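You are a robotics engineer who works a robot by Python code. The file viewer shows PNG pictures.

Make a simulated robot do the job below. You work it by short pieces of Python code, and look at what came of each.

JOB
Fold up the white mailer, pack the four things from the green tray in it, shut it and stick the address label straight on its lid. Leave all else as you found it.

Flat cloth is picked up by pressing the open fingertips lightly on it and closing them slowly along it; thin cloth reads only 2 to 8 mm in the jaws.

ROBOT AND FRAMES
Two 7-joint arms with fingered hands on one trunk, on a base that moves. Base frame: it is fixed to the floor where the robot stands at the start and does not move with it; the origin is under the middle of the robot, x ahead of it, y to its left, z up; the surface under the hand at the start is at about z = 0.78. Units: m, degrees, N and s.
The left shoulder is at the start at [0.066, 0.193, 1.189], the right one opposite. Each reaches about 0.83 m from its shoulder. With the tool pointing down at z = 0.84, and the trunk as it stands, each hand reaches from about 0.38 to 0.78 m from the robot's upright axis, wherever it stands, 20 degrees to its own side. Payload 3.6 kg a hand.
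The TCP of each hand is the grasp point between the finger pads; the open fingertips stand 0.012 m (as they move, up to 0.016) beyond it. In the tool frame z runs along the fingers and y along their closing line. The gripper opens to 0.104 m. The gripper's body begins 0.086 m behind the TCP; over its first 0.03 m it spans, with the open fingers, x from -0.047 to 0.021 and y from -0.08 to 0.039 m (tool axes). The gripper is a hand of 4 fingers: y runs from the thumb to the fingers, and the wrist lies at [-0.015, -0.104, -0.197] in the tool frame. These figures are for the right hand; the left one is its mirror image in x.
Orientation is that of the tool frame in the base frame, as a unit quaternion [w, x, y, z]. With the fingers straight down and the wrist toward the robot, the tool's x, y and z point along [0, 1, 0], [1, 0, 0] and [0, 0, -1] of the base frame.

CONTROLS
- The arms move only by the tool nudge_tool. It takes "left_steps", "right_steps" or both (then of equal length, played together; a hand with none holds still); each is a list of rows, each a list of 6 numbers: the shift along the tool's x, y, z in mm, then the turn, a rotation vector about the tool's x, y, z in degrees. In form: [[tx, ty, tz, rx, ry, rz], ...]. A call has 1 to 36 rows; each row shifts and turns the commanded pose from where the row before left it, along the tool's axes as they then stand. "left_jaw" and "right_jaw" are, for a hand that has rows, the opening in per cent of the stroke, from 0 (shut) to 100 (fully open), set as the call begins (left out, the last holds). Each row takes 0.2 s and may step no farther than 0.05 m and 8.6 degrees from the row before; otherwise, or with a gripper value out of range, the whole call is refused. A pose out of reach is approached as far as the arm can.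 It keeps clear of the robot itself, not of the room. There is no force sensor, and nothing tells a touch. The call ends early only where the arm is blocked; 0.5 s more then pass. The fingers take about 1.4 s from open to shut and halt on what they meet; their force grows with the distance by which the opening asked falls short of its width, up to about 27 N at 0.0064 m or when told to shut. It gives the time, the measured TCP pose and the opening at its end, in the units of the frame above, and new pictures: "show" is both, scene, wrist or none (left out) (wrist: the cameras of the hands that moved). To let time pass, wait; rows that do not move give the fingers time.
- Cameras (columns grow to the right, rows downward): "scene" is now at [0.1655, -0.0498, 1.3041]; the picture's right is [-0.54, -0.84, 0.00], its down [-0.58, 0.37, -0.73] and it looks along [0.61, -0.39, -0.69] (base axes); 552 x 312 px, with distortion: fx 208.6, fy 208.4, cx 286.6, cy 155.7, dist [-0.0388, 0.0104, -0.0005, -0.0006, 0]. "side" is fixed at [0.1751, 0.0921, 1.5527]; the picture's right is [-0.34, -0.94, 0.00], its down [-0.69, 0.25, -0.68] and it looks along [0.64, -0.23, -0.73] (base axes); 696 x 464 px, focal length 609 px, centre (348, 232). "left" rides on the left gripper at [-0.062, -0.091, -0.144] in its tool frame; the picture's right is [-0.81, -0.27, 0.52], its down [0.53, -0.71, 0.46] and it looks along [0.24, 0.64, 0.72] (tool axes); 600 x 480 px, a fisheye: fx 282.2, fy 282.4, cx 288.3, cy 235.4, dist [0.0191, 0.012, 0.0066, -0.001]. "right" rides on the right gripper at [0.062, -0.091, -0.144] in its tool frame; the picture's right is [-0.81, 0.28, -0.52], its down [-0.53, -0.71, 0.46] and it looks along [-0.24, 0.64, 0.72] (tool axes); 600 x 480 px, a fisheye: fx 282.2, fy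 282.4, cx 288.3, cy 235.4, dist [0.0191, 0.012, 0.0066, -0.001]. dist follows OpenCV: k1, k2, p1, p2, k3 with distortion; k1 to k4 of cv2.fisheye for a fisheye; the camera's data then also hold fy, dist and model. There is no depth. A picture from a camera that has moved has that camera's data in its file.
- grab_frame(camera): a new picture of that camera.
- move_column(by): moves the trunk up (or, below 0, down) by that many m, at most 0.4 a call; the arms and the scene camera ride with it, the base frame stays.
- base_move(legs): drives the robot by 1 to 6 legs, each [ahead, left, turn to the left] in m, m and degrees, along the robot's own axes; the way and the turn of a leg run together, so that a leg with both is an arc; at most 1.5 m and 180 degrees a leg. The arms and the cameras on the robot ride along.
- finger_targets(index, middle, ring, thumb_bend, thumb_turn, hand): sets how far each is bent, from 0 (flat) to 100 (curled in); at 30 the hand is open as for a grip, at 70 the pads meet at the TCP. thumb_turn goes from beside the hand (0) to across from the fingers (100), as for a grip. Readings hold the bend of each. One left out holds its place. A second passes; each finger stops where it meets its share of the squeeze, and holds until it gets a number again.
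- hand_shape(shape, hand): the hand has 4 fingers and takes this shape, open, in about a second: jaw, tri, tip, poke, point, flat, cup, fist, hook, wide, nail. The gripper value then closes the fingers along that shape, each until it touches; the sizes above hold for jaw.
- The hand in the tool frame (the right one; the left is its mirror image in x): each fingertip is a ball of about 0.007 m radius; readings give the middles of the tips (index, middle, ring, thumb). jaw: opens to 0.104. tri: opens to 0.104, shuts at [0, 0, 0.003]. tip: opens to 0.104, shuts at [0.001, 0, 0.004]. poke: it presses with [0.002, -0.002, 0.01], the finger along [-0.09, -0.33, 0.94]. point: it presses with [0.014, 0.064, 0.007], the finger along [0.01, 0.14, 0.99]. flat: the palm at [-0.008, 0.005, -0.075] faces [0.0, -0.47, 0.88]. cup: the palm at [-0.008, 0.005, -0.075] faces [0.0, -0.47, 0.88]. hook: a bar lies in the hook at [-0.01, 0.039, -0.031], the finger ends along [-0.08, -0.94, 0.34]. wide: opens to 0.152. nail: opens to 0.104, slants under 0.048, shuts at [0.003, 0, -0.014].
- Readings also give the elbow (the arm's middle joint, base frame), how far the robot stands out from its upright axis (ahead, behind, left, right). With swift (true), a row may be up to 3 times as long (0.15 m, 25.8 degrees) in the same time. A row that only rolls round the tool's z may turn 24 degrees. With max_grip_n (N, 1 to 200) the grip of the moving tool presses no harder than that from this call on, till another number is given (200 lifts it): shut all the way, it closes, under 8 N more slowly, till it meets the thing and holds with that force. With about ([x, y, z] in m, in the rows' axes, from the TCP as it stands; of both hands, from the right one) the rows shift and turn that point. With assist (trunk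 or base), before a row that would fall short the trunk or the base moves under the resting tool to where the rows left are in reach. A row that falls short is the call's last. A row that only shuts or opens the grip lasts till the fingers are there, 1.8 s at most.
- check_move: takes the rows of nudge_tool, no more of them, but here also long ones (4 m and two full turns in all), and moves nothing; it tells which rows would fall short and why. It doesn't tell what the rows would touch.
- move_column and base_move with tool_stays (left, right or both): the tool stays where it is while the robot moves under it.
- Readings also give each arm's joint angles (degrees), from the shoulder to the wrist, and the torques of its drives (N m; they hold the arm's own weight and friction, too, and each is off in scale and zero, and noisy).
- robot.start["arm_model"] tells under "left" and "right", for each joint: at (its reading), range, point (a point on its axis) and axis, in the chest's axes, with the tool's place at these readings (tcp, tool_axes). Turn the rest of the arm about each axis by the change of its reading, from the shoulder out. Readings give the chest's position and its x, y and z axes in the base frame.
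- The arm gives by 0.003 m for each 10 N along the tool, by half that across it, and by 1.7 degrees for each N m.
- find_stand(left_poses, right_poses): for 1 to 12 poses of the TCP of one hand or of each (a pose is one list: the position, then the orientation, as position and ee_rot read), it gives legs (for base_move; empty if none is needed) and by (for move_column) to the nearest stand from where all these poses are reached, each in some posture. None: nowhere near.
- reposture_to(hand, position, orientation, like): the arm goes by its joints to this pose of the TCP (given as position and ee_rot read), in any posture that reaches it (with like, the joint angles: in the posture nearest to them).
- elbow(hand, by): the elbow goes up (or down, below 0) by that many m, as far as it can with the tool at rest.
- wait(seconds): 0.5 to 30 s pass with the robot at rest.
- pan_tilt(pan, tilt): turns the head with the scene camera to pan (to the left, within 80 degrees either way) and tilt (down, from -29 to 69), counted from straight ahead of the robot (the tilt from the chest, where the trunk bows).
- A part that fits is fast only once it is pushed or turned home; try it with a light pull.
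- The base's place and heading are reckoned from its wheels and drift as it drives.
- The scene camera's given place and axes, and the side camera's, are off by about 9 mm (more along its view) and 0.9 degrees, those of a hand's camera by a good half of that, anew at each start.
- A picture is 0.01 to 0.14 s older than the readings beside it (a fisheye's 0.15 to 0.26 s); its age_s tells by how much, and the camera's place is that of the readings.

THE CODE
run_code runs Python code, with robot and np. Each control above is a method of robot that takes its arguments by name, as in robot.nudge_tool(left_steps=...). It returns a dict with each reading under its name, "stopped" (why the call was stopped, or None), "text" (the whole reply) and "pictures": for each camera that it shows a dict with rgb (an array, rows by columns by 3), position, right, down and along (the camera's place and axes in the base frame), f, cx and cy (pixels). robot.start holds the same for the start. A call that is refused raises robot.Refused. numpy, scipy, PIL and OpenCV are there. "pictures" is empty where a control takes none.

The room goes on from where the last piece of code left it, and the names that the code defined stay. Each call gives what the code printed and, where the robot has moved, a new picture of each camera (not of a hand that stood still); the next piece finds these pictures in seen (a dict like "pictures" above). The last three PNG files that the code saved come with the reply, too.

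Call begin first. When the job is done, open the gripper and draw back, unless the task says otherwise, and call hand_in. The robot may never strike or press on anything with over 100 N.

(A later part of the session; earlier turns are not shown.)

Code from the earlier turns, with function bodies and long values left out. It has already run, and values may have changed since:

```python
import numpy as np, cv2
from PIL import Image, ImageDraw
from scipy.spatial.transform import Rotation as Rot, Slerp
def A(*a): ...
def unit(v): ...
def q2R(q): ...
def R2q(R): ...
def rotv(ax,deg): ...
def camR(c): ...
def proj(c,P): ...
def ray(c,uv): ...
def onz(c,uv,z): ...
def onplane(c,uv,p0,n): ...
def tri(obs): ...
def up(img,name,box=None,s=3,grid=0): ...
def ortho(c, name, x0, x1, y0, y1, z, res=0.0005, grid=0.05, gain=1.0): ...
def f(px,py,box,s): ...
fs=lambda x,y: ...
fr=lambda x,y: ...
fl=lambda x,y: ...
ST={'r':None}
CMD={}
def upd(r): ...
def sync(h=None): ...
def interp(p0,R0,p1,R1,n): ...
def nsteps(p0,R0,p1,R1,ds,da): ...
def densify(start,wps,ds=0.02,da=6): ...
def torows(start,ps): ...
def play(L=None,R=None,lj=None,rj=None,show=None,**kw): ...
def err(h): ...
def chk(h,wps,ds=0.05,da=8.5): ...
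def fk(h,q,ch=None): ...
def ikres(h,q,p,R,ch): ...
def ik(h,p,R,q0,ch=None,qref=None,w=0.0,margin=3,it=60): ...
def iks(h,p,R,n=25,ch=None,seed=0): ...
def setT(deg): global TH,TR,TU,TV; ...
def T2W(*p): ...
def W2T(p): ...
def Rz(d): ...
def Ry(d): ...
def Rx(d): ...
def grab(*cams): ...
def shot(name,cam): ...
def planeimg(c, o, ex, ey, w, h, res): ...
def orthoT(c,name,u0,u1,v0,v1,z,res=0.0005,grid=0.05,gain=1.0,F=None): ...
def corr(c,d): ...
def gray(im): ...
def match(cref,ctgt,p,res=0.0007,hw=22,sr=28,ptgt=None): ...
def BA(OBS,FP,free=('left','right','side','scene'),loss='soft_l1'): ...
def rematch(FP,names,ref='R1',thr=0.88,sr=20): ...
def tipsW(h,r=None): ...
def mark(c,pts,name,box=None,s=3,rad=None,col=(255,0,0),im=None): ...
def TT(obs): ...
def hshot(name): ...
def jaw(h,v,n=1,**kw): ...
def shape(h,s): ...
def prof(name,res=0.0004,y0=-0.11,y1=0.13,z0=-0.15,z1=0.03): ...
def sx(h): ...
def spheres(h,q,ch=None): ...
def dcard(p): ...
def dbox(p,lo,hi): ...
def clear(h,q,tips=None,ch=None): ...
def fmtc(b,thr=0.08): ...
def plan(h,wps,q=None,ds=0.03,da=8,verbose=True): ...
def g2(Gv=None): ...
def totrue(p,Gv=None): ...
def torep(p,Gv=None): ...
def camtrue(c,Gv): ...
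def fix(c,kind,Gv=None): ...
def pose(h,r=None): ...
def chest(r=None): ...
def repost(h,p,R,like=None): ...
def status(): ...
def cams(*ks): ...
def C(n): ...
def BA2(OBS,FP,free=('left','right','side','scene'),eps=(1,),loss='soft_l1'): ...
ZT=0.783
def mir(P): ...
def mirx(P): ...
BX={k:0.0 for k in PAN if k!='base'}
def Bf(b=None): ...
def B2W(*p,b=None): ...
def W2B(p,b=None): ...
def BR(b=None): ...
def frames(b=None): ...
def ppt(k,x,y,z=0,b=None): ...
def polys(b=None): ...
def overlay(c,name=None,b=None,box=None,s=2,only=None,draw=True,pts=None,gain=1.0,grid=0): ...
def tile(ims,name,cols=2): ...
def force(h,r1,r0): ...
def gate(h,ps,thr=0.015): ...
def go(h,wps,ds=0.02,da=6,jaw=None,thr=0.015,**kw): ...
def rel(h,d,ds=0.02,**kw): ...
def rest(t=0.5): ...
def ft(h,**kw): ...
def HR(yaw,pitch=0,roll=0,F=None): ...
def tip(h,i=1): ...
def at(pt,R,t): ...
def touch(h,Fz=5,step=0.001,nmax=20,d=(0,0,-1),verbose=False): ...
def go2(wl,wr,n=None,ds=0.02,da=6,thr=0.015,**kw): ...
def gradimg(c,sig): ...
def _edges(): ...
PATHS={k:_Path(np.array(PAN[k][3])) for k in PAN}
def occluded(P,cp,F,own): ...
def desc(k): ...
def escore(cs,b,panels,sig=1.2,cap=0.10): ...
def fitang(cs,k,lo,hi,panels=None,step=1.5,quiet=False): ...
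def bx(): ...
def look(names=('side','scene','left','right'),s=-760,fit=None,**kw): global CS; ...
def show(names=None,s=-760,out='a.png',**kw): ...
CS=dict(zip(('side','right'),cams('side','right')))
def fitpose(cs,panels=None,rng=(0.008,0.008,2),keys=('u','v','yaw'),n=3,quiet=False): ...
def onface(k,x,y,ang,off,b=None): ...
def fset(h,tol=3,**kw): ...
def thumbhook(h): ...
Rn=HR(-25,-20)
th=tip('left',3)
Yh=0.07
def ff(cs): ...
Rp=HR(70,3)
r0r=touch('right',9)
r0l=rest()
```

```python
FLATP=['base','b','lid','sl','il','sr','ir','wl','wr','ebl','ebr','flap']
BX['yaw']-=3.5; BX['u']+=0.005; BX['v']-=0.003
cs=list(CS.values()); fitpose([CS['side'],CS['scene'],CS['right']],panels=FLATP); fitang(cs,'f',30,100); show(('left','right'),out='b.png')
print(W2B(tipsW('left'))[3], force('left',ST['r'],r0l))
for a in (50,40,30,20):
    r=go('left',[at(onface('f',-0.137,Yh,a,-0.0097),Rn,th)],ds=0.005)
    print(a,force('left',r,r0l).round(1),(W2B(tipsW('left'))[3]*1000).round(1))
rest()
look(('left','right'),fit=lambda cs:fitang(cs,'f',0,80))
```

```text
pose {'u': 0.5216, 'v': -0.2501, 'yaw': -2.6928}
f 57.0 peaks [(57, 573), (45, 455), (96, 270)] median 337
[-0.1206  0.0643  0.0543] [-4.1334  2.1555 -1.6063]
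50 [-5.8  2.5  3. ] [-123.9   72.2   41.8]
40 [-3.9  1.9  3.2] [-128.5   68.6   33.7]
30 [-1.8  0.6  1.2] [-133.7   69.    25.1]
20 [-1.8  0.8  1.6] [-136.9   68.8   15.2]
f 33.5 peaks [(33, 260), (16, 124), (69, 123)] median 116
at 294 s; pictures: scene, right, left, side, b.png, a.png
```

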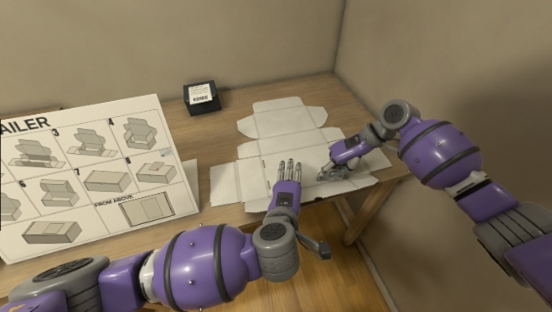

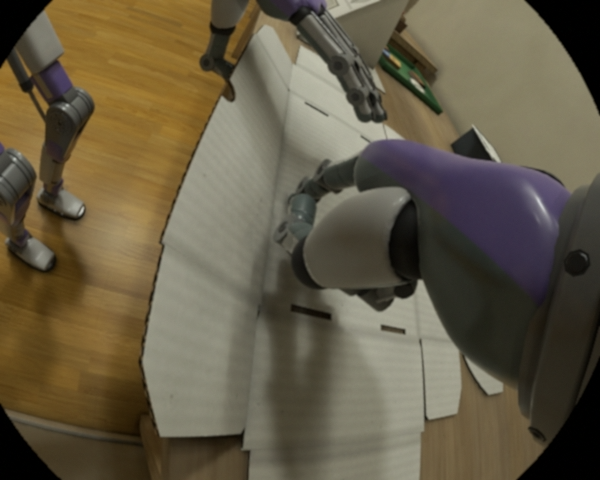

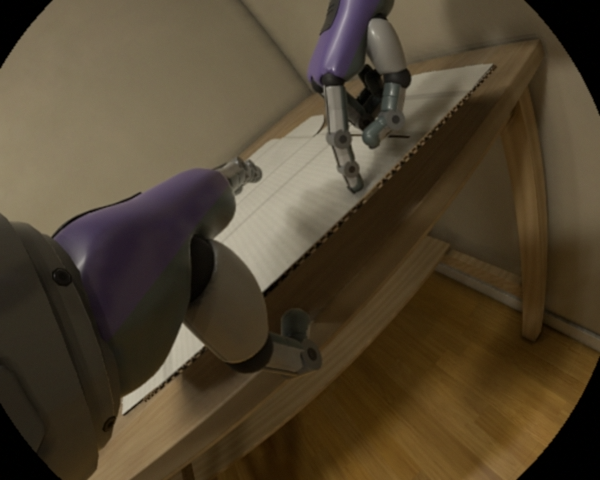

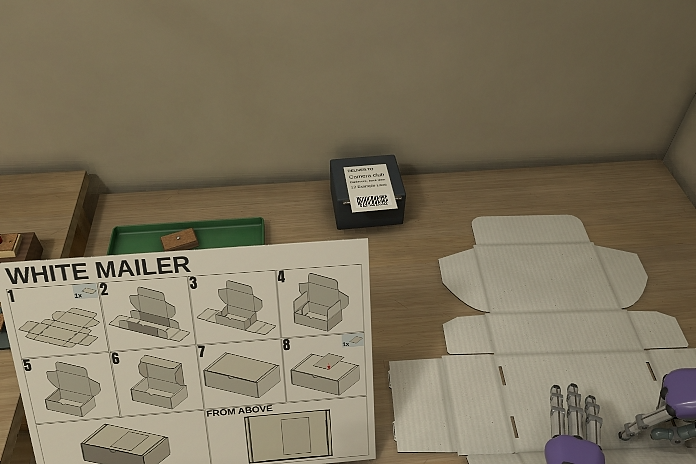

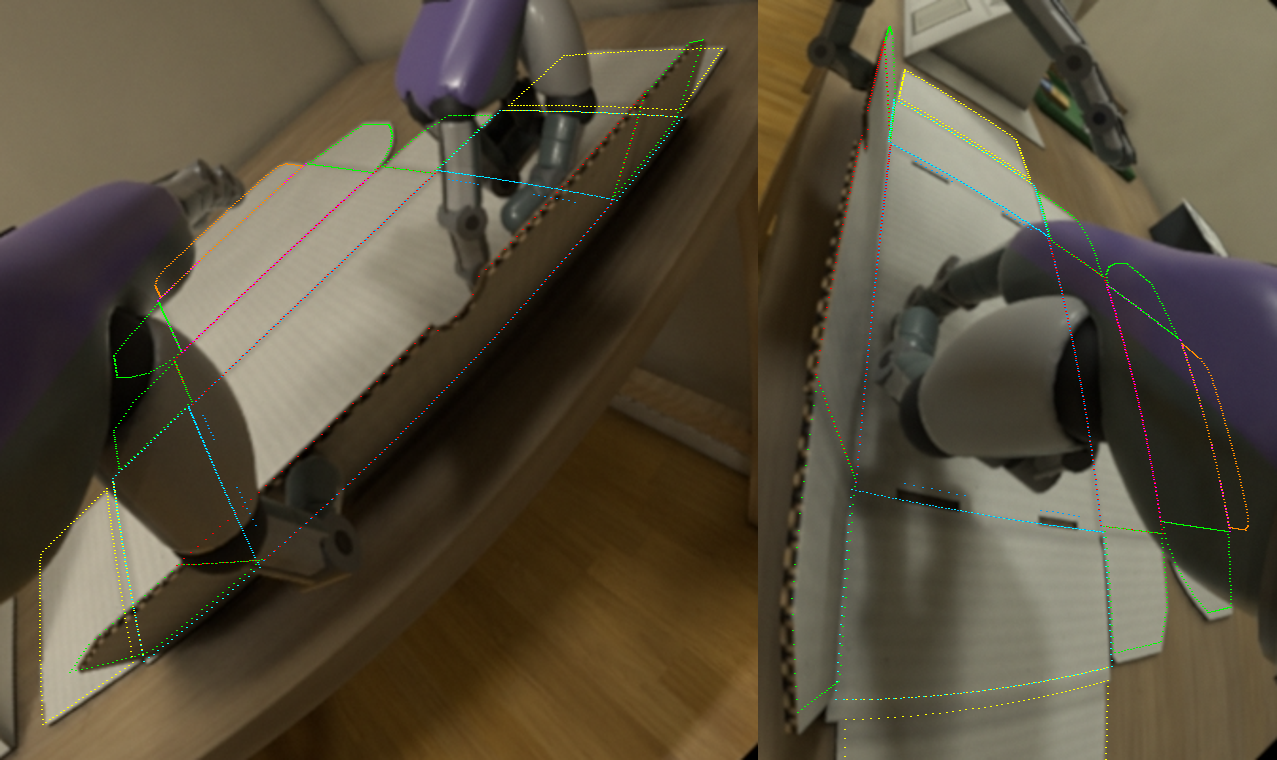

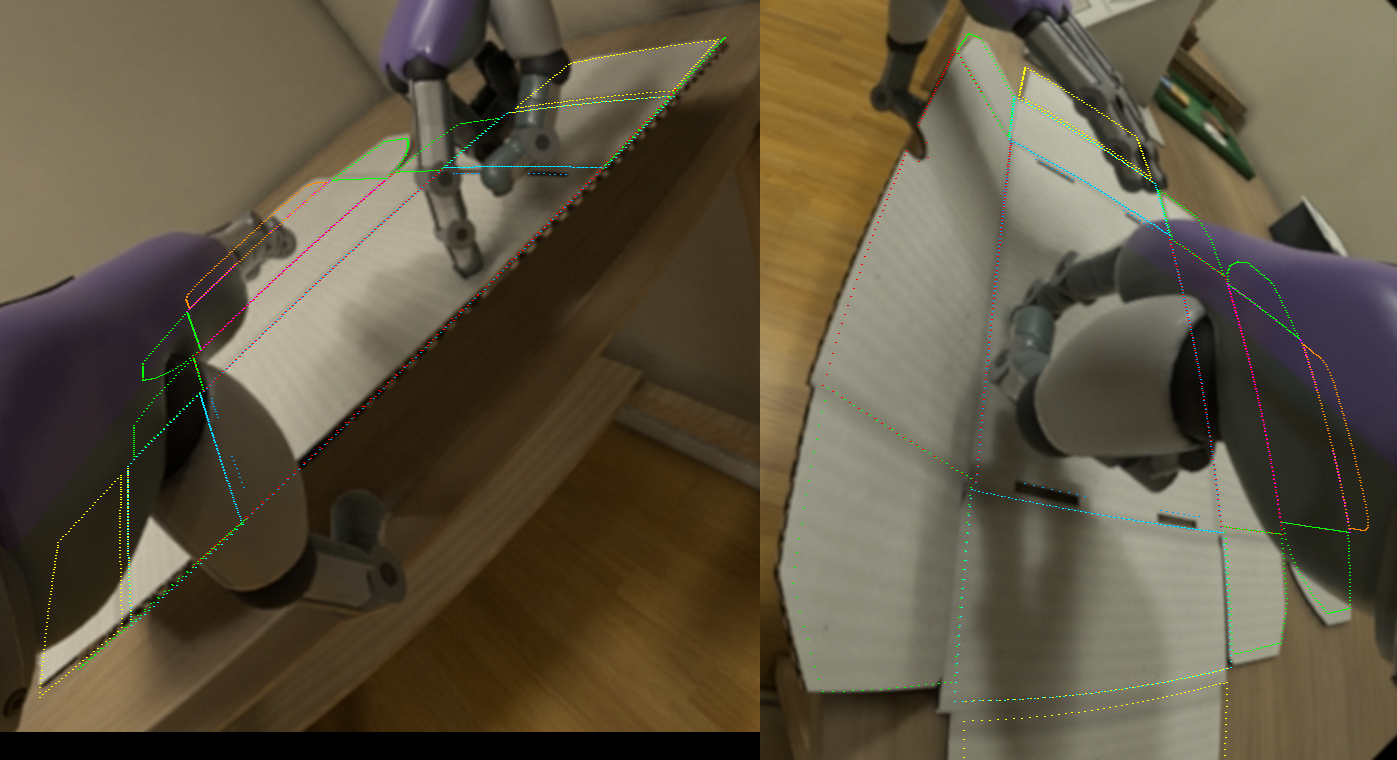

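```python
lib13=r'''
THUMBS=[((0,-0.059,0.002),(0.004,-0.044,-0.052),(0.002,-0.0576,-0.019)),((0,-0.029,0.0035),(0.004,-0.043,-0.052),(0.002,-0.041,-0.0176)),((0,-0.003,0.002),(0.004,-0.028,-0.051),(0.002,-0.014,-0.019)),
((0.001,-0.031,-0.015),(0.004,-0.045,-0.054),(0.002,-0.056,-0.023)),((0.002,-0.0204,-0.0147),(0.004,-0.044,-0.052),(0.003,-0.047,-0.021)),((0.0066,-0.0026,-0.041),(0.006,-0.046,-0.052),(0.006,-0.024,-0.027)),
((0.018,0.0305,-0.026),(0.014,-0.019,-0.052),(0.017,0.009,-0.029)),((0.04,0.0565,-0.047),(0.033,0.005,-0.077),(0.039,0.038,-0.058)),((0.049,0.048,-0.042),(0.038,0.002,-0.075),(0.046,0.03,-0.057)),((0,-0.083,-0.015),(0.004,-0.044,-0.054),(0.002,-0.069,-0.029))]
def handpts(h,tips):
    s=A(sx(h),1,1); T=A(tips)*s; out=[]
    def seg(n,a,b,r0,r1,k):
        for t in np.linspace(0,1,k): out.append((n,(a+(b-a)*t)*s,r0+(r1-r0)*t))
    for i,(n,m,L) in enumerate((('index',(0.008,0.030,-0.082),(0.048,0.0265,0.0155)),('middle',(-0.011,0.034,-0.083),(0.052,0.029,0.0155)),('ring',(-0.030,0.032,-0.085),(0.048,0.027,0.0155)))):
        m=A(m); d=T[i]-m; D=np.hypot(d[1],d[2]); an=np.radians(np.arange(0,115,1.))
        e=L[0]+L[1]*np.exp(-1j*an)+L[2]*np.exp(-1j*an*1.7); j=np.argmin(np.abs(np.abs(e)-D))
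        ph=np.angle(d[2]+1j*d[1])-np.angle(e[j]); p1=L[0]*np.exp(1j*ph); p2=p1+L[1]*np.exp(1j*(ph-an[j]))
        P1=m+A(d[0]*0.5,p1.imag,p1.real); P2=m+A(d[0]*0.82,p2.imag,p2.real)
        seg(n,m,P1,0.009,0.0085,6); seg(n,P1,P2,0.0085,0.0075,4); out.append((n,(P2*0.6+T[i]*0.4)*s,0.007)); out.append((n+'_tip',T[i]*s,0.007))
    tt,mcp,ip=min(THUMBS,key=lambda a:np.linalg.norm(A(a[0])-T[3])); dl=T[3]-A(tt); mcp=A(mcp)+dl*0.3; ip=A(ip)+dl*0.7; cmc=A(0.008,-0.03,-0.102)
    seg('thumb',cmc,(cmc+mcp)/2,0.014,0.017,3); seg('thumb',(cmc+mcp)/2,mcp,0.017,0.011,3); seg('thumb',mcp,ip,0.009,0.009,5); out.append(('thumb',(ip+T[3])/2*s,0.007)); out.append(('thumb_tip',T[3]*s,0.007))
    for x in (-0.030,-0.012,0.006): seg('palm',A(x,0.022,-0.086),A(x*0.7-0.004,-0.045,-0.122),0.014,0.022,6)
    seg('wrist',A(-0.013,-0.062,-0.138),A(-0.015,-0.085,-0.17),0.033,0.036,3)
    out.append(('cam',A(0.066,-0.098,-0.153)*s,0.02)); out.append(('cam',A(0.035,-0.098,-0.17)*s,0.012))
    return [o[0] for o in out],np.array([o[1] for o in out]),np.array([o[2] for o in out])
def bodypts(h,p,R,tips=None,q=None):
    n,P,r=handpts(h,ST['r'][h+'_fingertips'] if tips is None else tips); P=p+P@R.T
    if q is not None:
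        sp=[s for s in spheres(h,q)[0] if s[0] in('upper','fore')]
        n=n+[s[0] for s in sp]; P=np.vstack([P]+[s[1] for s in sp]); r=np.r_[r,[s[2] for s in sp]]
    return n,P,r
def pandist(n,P,r,b=None,thr=0.01):
    out={}
    for k,(R,t) in frames(b).items():
        a=(P-t)@R; d=np.hypot(np.maximum(PATHS[k].sd(a[:,:2]),0),np.maximum(np.abs(a[:,2]+0.00135)-0.00135,0))-r
        for i in np.where(d<thr)[0]:
            key=n[i]+'/'+k; out[key]=min(out.get(key,1),d[i])
    T=W2T(P); d=np.where(T[:,0]>0.4,T[:,2]-0.780,np.hypot(0.4-T[:,0],np.maximum(T[:,2]-0.78,0)))-r
    for i in np.where(d<min(thr,0.005))[0]:
        key=n[i]+'/table'; out[key]=min(out.get(key,1),d[i])
    return out
def fmtd(o): return ' '.join('%s:%d'%(k,round(v*1000)) for k,v in sorted(o.items(),key=lambda a:a[1])[:7])
def plan(h,wps,bs=None,q=None,tips=None,start=None,other=None,thr=0.008,ds=0.012,verbose=True):
    q=A(q if q is not None else ST['r'][h+'_joint angles']); cur=start or CMD[h]; tips=ST['r'][h+'_fingertips'] if tips is None else tips
    oh='left' if h=='right' else 'right'
    if other is None: other=bodypts(oh,*pose(oh),None,ST['r'][oh+'_joint angles'])
    bprev=dict(BX)
    for i,(p,R) in enumerate(wps):
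        R=cur[1] if R is None else R; worst={}; em=0; pd={}; od=1
        b1={**bprev,**(bs[i] or {})} if bs else bprev
        ps=densify(cur,[(p,R)],ds,6)
        for j,(pp,RR) in enumerate(ps):
            q,e,pts=ik(h,pp,RR,q,it=12); em=max(em,e); f=(j+1)/len(ps); b={k:bprev[k]+(b1[k]-bprev[k])*f for k in b1}
            for k,v in clear(h,q,tips).items():
                if k!='table' and(k not in worst or v[0]<worst[k][0]): worst[k]=v
            n,P,r=bodypts(h,pp,RR,tips,q)
            for k,v in pandist(n,P,r,b,thr).items(): pd[k]=min(pd.get(k,1),v)
            if other: od=min(od,(np.linalg.norm(P[:,None]-other[1][None],axis=2)-r[:,None]-other[2][None]).min())
        cur=(A(p),R); bprev=b1
        if verbose: print(i,'q',q.round(0).astype(int),'IK%.0f'%em if em>1 else '',fmtc(worst,0.05),'other:%d'%(od*1000) if od<0.04 else '','|',fmtd(pd))
    return q
def hingebox(k,ang,b=None):
    # box state after turning the base about the crease of panel k, which lies still
    b=dict(b or BX); R0,t0=frames(b)[k]; b[k]=b[k]+ang
    b2=dict(b); b2.update(u=0,v=0,yaw=0,dz=0,pitch=0,roll=0); F=frames(b2); Rk,tk=F[k]; Rb,tb=F['base']
    Rw=R0@Rk.T; Rn=Rw@Rb; tn=Rw@(tb-tk)+t0
    y,pi,ro=Rot.from_matrix(TR.T@Rn).as_euler('ZYX',degrees=True); T=W2T(tn)
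    b.update(u=T[0],v=T[1],dz=T[2]-ZT,yaw=y,pitch=pi,roll=ro); return b
'''
open('lib13.py','w').write(lib13); exec(lib13)
c=CS['right']; n,P_,r_=bodypts('left',*pose('left')); im=up(c['rgb'],None,(150,0,450,200),3); d=ImageDraw.Draw(im)
for p,rr in zip(P_,r_):
    u=(proj(c,p)[0]+.5-A(150,0))*3; k=rr/np.linalg.norm(p-c['position'])*c['f']*3; d.ellipse([u[0]-k,u[1]-k,u[0]+k,u[1]+k],outline=(0,255,0))
c=CS['left']; n,P_,r_=bodypts('right',*pose('right')); im2=up(c['rgb'],None,(250,0,500,220),3); d=ImageDraw.Draw(im2)
for p,rr in zip(P_,r_):
    u=(proj(c,p)[0]+.5-A(250,0))*3; k=rr/np.linalg.norm(p-c['position'])*c['f']*3; d.ellipse([u[0]-k,u[1]-k,u[0]+k,u[1]+k],outline=(0,255,0))
tile([im,im2],'a.png')
bx()
for yaw,pit,Y in ((70,3,-0.04),(50,5,-0.06),(60,10,-0.02),(30,5,-0.08)):
    w=at(B2W(0.097,Y,0.007),HR(yaw,pit),tip('right',0)); print(yaw,pit,Y)
    plan('right',[w,w,w],bs=[None,hingebox('b',35),hingebox('b',45)],start=w,other=False,thr=0.03)
```

```text
{'f': 33.5, 'u': 0.5216, 'v': -0.2501, 'yaw': -2.7}
70 3 -0.04
0 q [ 89  16 -33  21  70 -75 -88] IK14   | index_tip/b:0 index_tip/table:3 index/b:9 index_tip/base:17 index/base:21 thumb_tip/b:29 thumb_tip/base:30
1 q [ 89  16 -33  21  71 -75 -88] IK14   | index_tip/b:0 index_tip/table:3 index/b:9 index_tip/base:17 fore/f:18 fore/efr:20 index/base:21
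2 q [ 89  16 -33  21  71 -75 -88] IK14   | fore/efr:-11 fore/f:-7 index_tip/b:0 index_tip/table:3 index/b:9 index_tip/base:17 cam/efr:19
50 5 -0.06
0 q [ 77  23 -29  46  64 -72 -59]    | index_tip/b:0 index_tip/table:3 index/b:9 index_tip/base:17 index/base:21
1 q [ 77  23 -29  46  64 -72 -59]    | index_tip/b:0 fore/efr:3 index_tip/table:3 fore/f:9 index/b:9 index_tip/base:17 thumb/base:18
2 q [ 77  23 -29  46  64 -72 -59]    | fore/efr:-16 cam/efr:-13 index_tip/b:0 index_tip/table:3 fore/f:3 cam/f:6 index/b:9
60 10 -0.02
0 q [ 85  16 -35  35  62 -75 -66]    | index_tip/b:0 index_tip/table:3 index/b:9 index_tip/base:17 index/base:21
1 q [ 85  16 -35  35  62 -75 -66]    | index_tip/b:0 index_tip/table:3 index/b:9 fore/f:15 index_tip/base:17 fore/efr:17 index/base:21
2 q [ 85  16 -35  35  62 -75 -66]    | fore/f:-11 fore/efr:-9 index_tip/b:0 index_tip/table:3 index/b:9 cam/f:12 cam/efr:13
30 5 -0.08
0 q [ 67  28 -27  66  53 -68 -29]    | index_tip/b:0 index_tip/table:3 index/b:9 index_tip/base:17 index/base:21 index_tip/ebr:27 index/ebr:30
1 q [ 67  28 -27  66  53 -68 -29]    | fore/efr:-1 index_tip/b:0 fore/f:1 index_tip/table:3 cam/f:6 cam/efr:7 index/b:9
2 q [ 67  28 -27  66  53 -68 -29]    | cam/f:-11 cam/efr:-10 index_tip/b:0 fore/efr:1 index_tip/table:3 thumb/base:4 thumb/sr:5
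at 294 s; pictures: a.png
```

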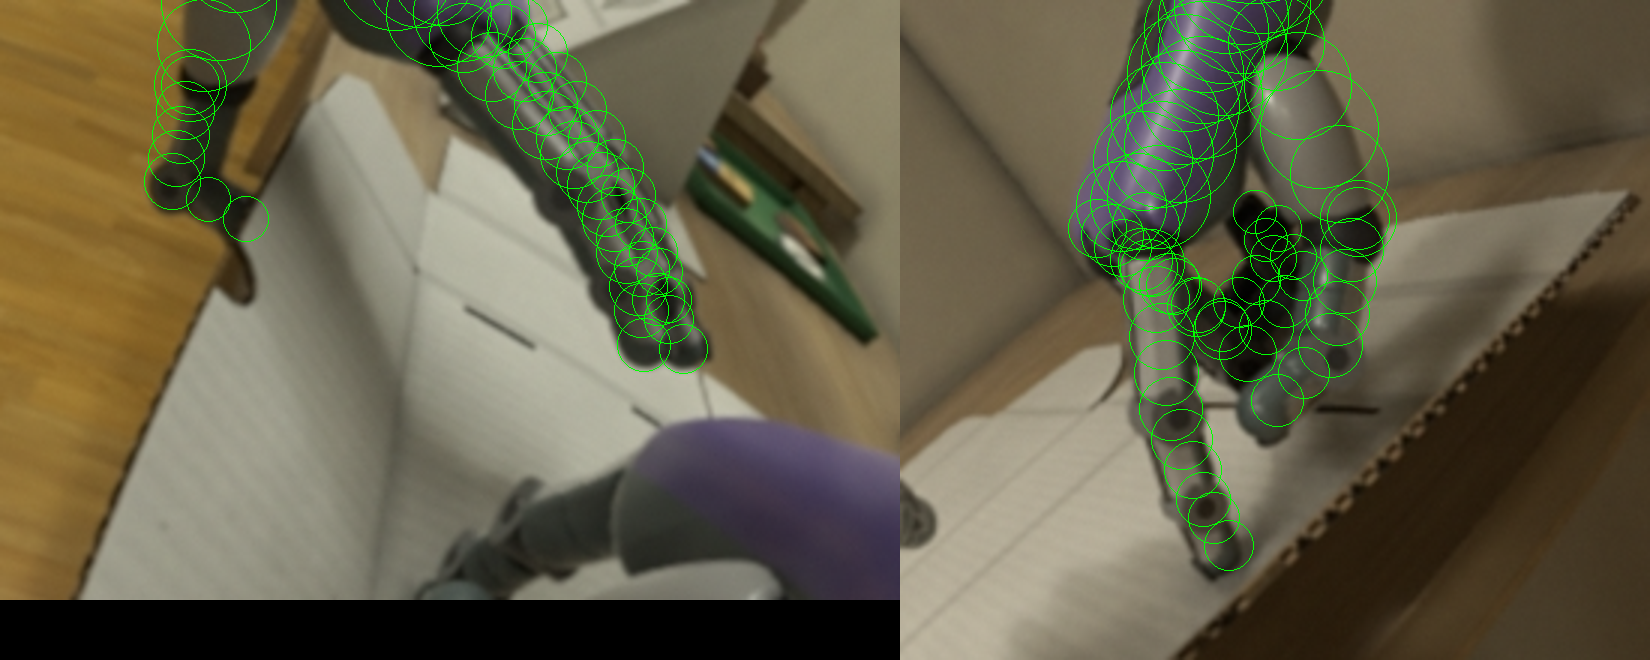

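```python
rel('right',(0,0,0.035))
Rp=HR(55,12)
wr=[at(B2W(0.095,-0.035,0.035),Rp,tip('right',0)),at(B2W(0.095,-0.035,0.012),Rp,tip('right',0))]
plan('right',wr); go('right',wr); status()
upd(robot.elbow(hand='right',by=0.05)); status()
r0r=touch('right',11)
plan('right',[CMD['right']]*2,bs=[hingebox('b',36),hingebox('b',42)],other=False,thr=0.03)
Rn=HR(-15,-20); Yh=0.05
angs=(0,10,20,30,40)
wl=[at(ppt('f',-0.134,Yh,-0.016),Rn,th)]+[at(ppt('f',-0.134,Yh,-0.0097,hingebox('b',a)),Rn,th) for a in angs]
plan('left',wl,bs=[None]+[hingebox('b',a) for a in angs])
```

```text
0 q [ 84  20 -35  46  60 -79 -55]    | 
1 q [ 83  19 -35  42  60 -76 -57]    | index_tip/b:5
left T [ 0.4137 -0.1844  0.7915] q [ 63  20 -86 111 -17 -79  78] el [0.292 0.183 0.949] err [-0.7 -1.   2. ] [0.2 0.3 0.3] w 0.1051 table:0.068(palm)
right T [ 0.5879 -0.3449  0.8084] q [ 83  19 -34  42  59 -76 -57] el [ 0.273 -0.371  1.043] err [-1.3  0.9 -0.3] [0.1 0.  0. ] w 0.0 
left T [ 0.4138 -0.1843  0.7913] q [ 63  20 -86 111 -17 -78  79] el [0.29  0.183 0.949] err [-0.6 -0.8  1.8] [0.2 0.3 0.3] w 0.1051 table:0.069(palm)
right T [ 0.5877 -0.3448  0.8081] q [ 95  26 -78  42  96 -62 -54] el [ 0.28  -0.398  1.093] err [-1.5  0.9 -0.6] [ 0. -0.  0.] w 0.0 
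right touch n 13 lag 7.9 F [-3.3  0.4 11.9] tipz [ 6.2 76.2 81.4 39.7]
0 q [ 94  24 -77  37  96 -61 -58]    | index_tip/b:-7 index_tip/table:-6 index/b:0 index/table:3 index_tip/base:13 index/base:15 thumb/base:18
1 q [ 94  24 -77  37  96 -61 -58]    | index_tip/b:-7 index_tip/table:-6 index/b:0 index/table:3 fore/f:7 fore/efr:11 index_tip/base:13
0 q [ 63  14 -85 107 -18 -84  80]    | thumb_tip/f:6
1 q [ 63  14 -84 107 -18 -84  80]    | thumb_tip/f:-1 thumb/f:8
2 q [ 66  14 -82 111 -14 -88  76]    | thumb_tip/f:-1
3 q [ 69  13 -79 113 -10 -91  73]    | thumb_tip/f:-1
4 q [ 72  13 -75 114  -5 -92  70]    | thumb_tip/f:-1
5 q [ 76  13 -72 112  -1 -91  68]    | thumb_tip/f:-1
at 306 s; pictures: scene, right, side
```

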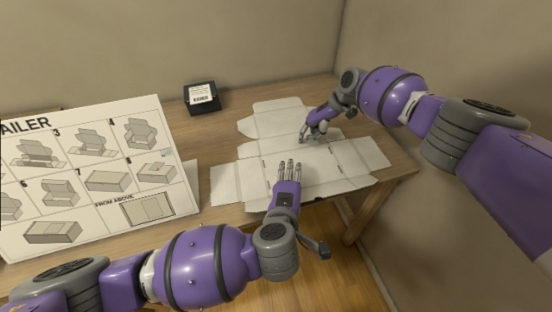

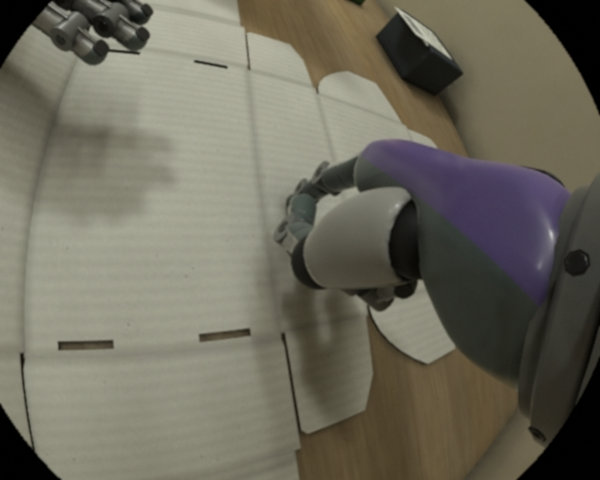

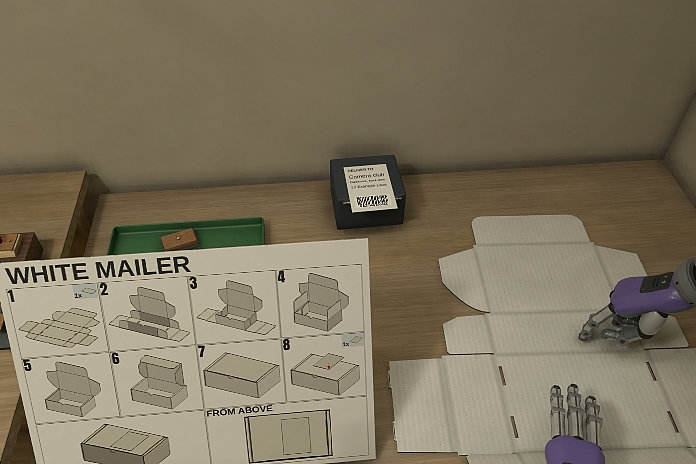

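```python
go('left',wl[:1],ds=0.008); r0l=rest()
def hb(a,df):
    b=hingebox('b',a); b['f']=BX['f']+df; return b
for a,df in ((0,0),(8,3),(16,6),(24,8),(32,8),(42,8)):
    r=go('left',[at(ppt('f',-0.134,Yh,-0.0097,hb(a,df)),Rn,th)],ds=0.007)
    print(a,force('left',r,r0l).round(1),'pin',force('right',r,r0r).round(1),(W2B(tipsW('right'))[0]*1000).round(1))
rest(1.0); BX0=dict(BX)
look(b=hb(42,8))
```

```text
0 [-0.2 -0.4 -1.1] pin [-2.1  2.  10.3] [ 97.8 -30.2   5.5]
8 [-1.5  0.7 -0.5] pin [-2.   0.7 11.2] [ 97.  -30.8   6.3]
16 [-2.5  0.8 -0.7] pin [-0.4  2.2 10.5] [ 98.  -30.5   6.6]
24 [-4.1  1.9 -0.2] pin [0.1 1.7 9.8] [ 98.1 -30.9   6.6]
32 [-4.7  2.   0.8] pin [ 0.4  2.1 10.1] [ 98.3 -30.7   6.9]
42 [-4.4  1.  -0.2] pin [-0.2  1.6 11.1] [ 98.4 -30.9   7. ]
at 317 s; pictures: scene, left, side, a.png
```

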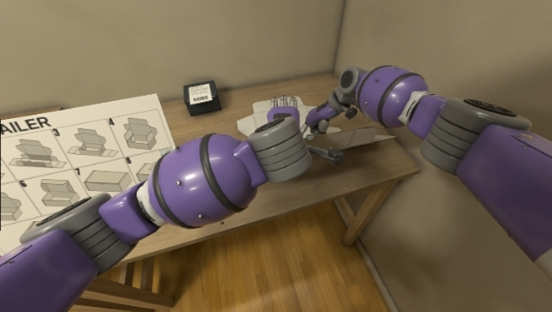

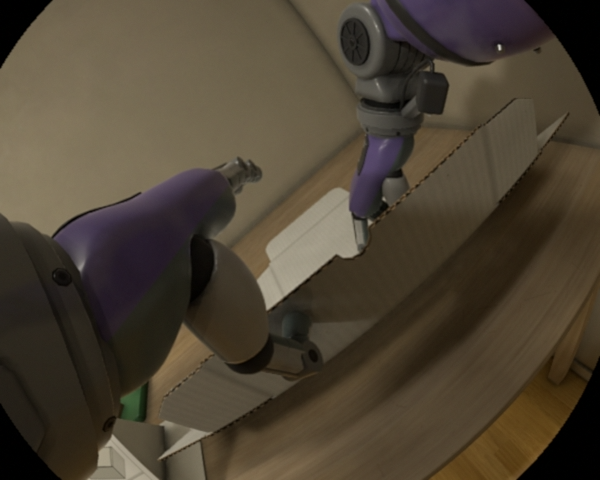

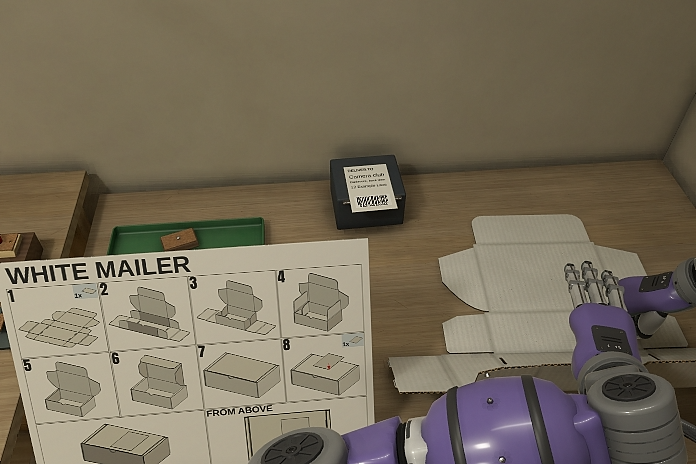

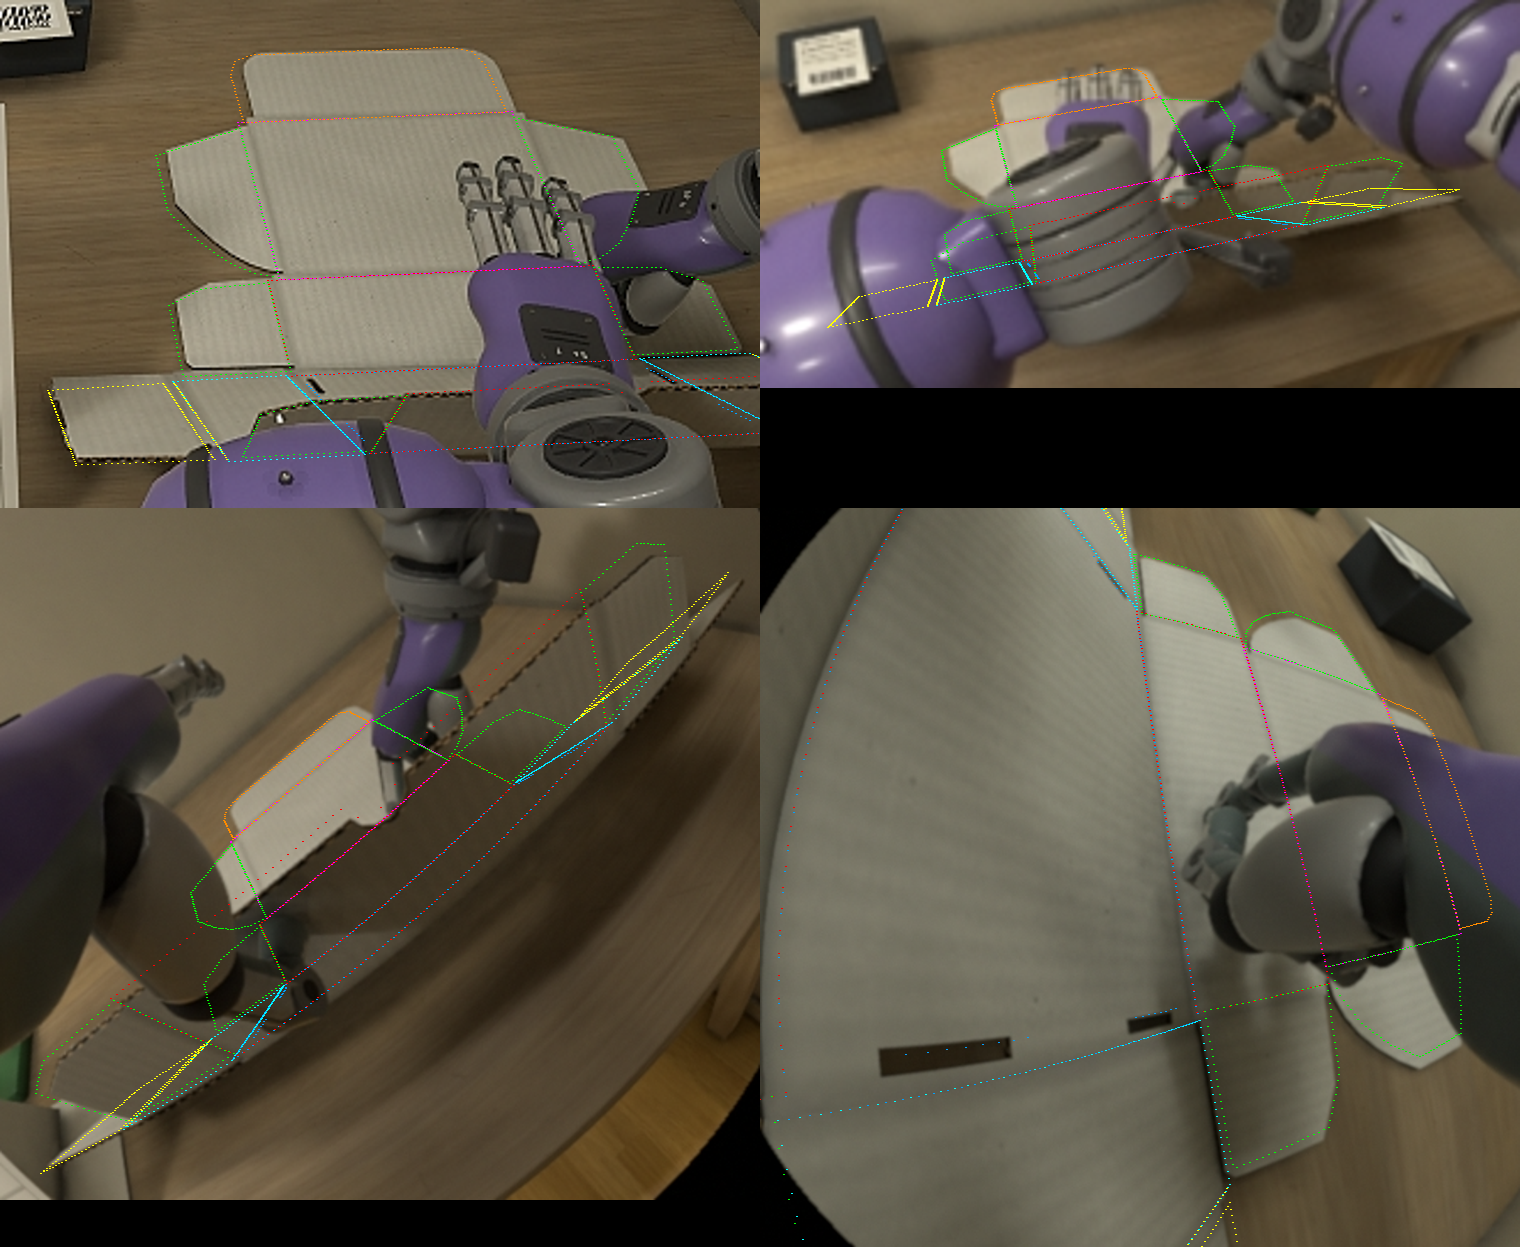

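```python
for a,df in ((48,8),(40,6),(30,4),(20,0),(10,0),(2,0)):
    r=go('left',[at(ppt('f',-0.134,Yh,-0.0097,hb(a,df)),Rn,th)],ds=0.007)
    print(a,force('left',r,r0l).round(1),'pin',force('right',r,r0r).round(1))
    if a==48: rest(1.0)
rest(1.0)
CS=dict(zip(('side','scene','left','right'),cams('side','scene','left','right'))); cs=list(CS.values())
sc=[(escore(cs,hb(a,0),['base','f','sl','il','sr','ir','efl','efr'],1.5),a) for a in np.arange(0,40,1.)]; print(sorted(sc)[-3:])
a0=max(sc)[1]; show(b=hb(a0,0))
```

```text
48 [-3.3  1.1 -2.1] pin [ 0.6  2.1 10.3]
40 [-4.5  2.3  0.4] pin [ 0.7  2.8 10.5]
30 [-2.9  0.9  0. ] pin [ 1.   2.4 10.1]
20 [-4.2  1.9  2.2] pin [ 0.1  2.4 10.1]
10 [-2.8  1.6  1.7] pin [-0.1  2.2 10.2]
2 [-2.2  1.4  1.7] pin [ 0.7  2.8 10.1]
[(np.float64(965.2579040130095), np.float64(15.0)), (np.float64(1007.0285994867456), np.float64(17.0)), (np.float64(1050.728706142252), np.float64(16.0))]
at 328 s; pictures: scene, right, left, side, a.png
```

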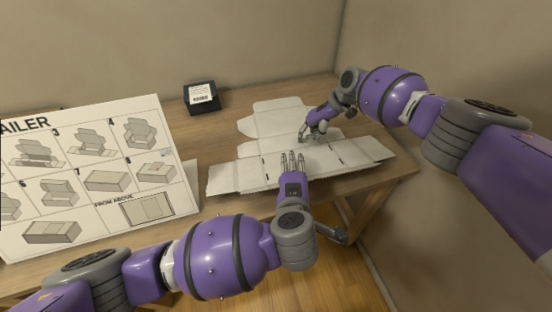

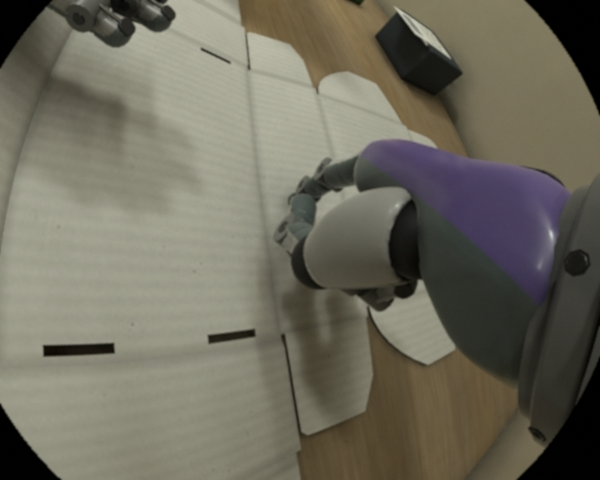

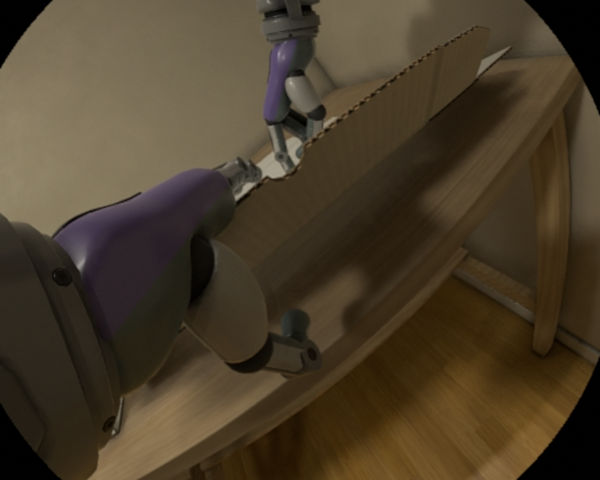

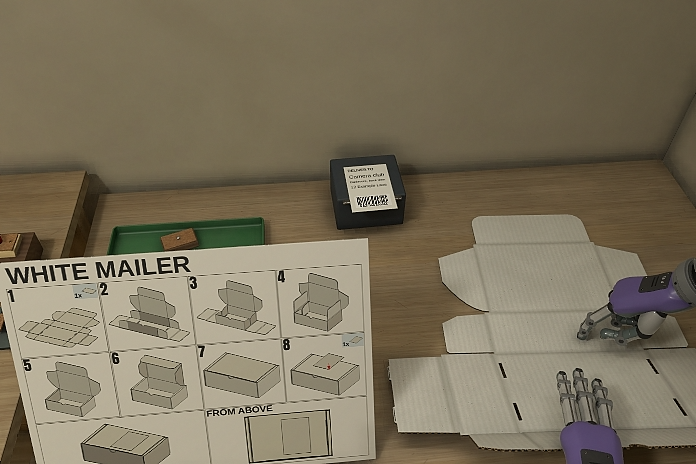

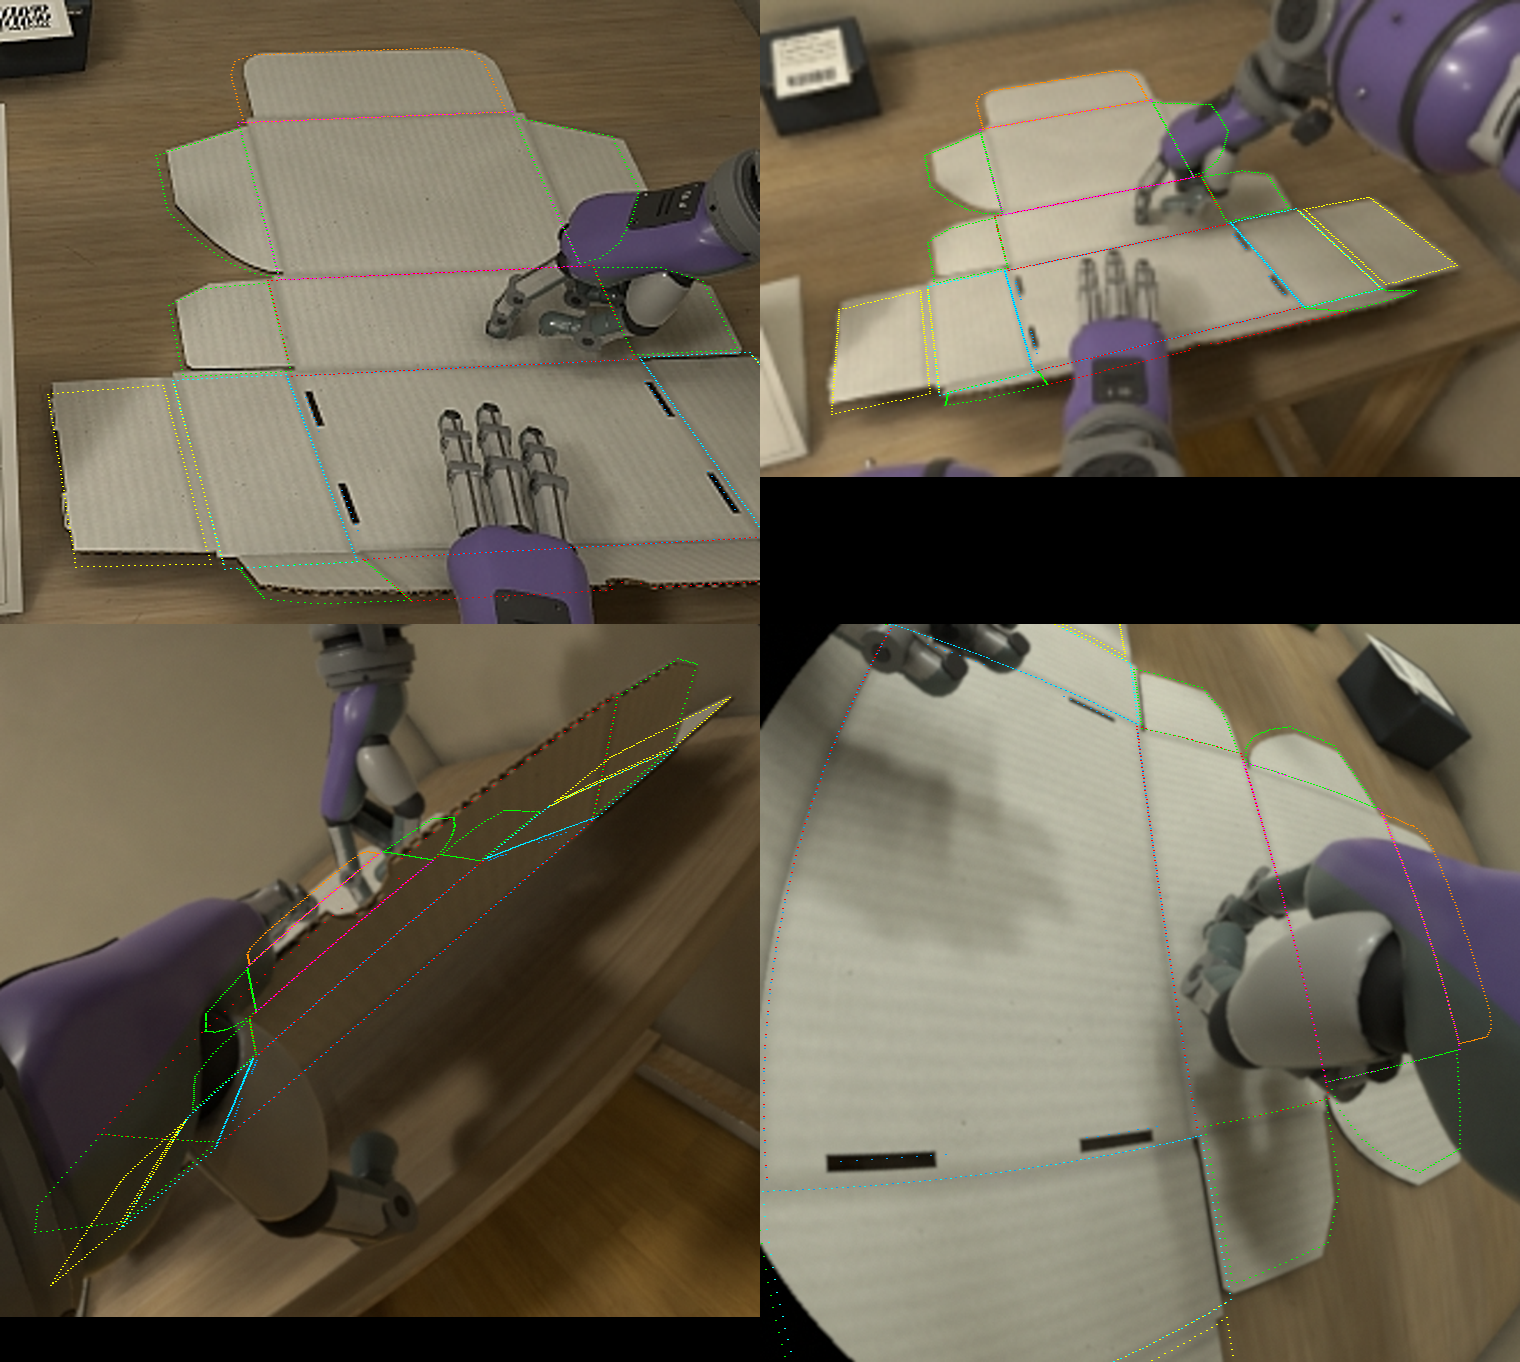

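```python
p,R=CMD['left']
go('left',[(p+BR()@A(-0.01,0,0.025),None),(p+BR()@A(-0.035,0.03,0.07),None),(p+BR()@A(-0.035,0.09,0.12),None)],ds=0.012)
rel('right',(0,0,0.02),ds=0.003); rel('right',(0,0,0.05)); rest(1.0)
CS=dict(zip(('side','scene','left','right'),cams('side','scene','left','right'))); cs=list(CS.values())
BX['b']=17; BX['yaw']=-3.8; BX['u']+=0.002
fitpose(cs,panels=['base','sl','il','sr','ir']); fitang(cs,'b',0,30); fitang(cs,'f',20,50); show()
```

```text
pose {'u': 0.5193, 'v': -0.2514, 'yaw': -4.7}
b 0.0 peaks [(0, 1166), (22, 564)] median 611
f 51.5 peaks [(50, 306), (23, 251), (30, 236)] median 235
at 335 s; pictures: scene, right, left, side, a.png
```

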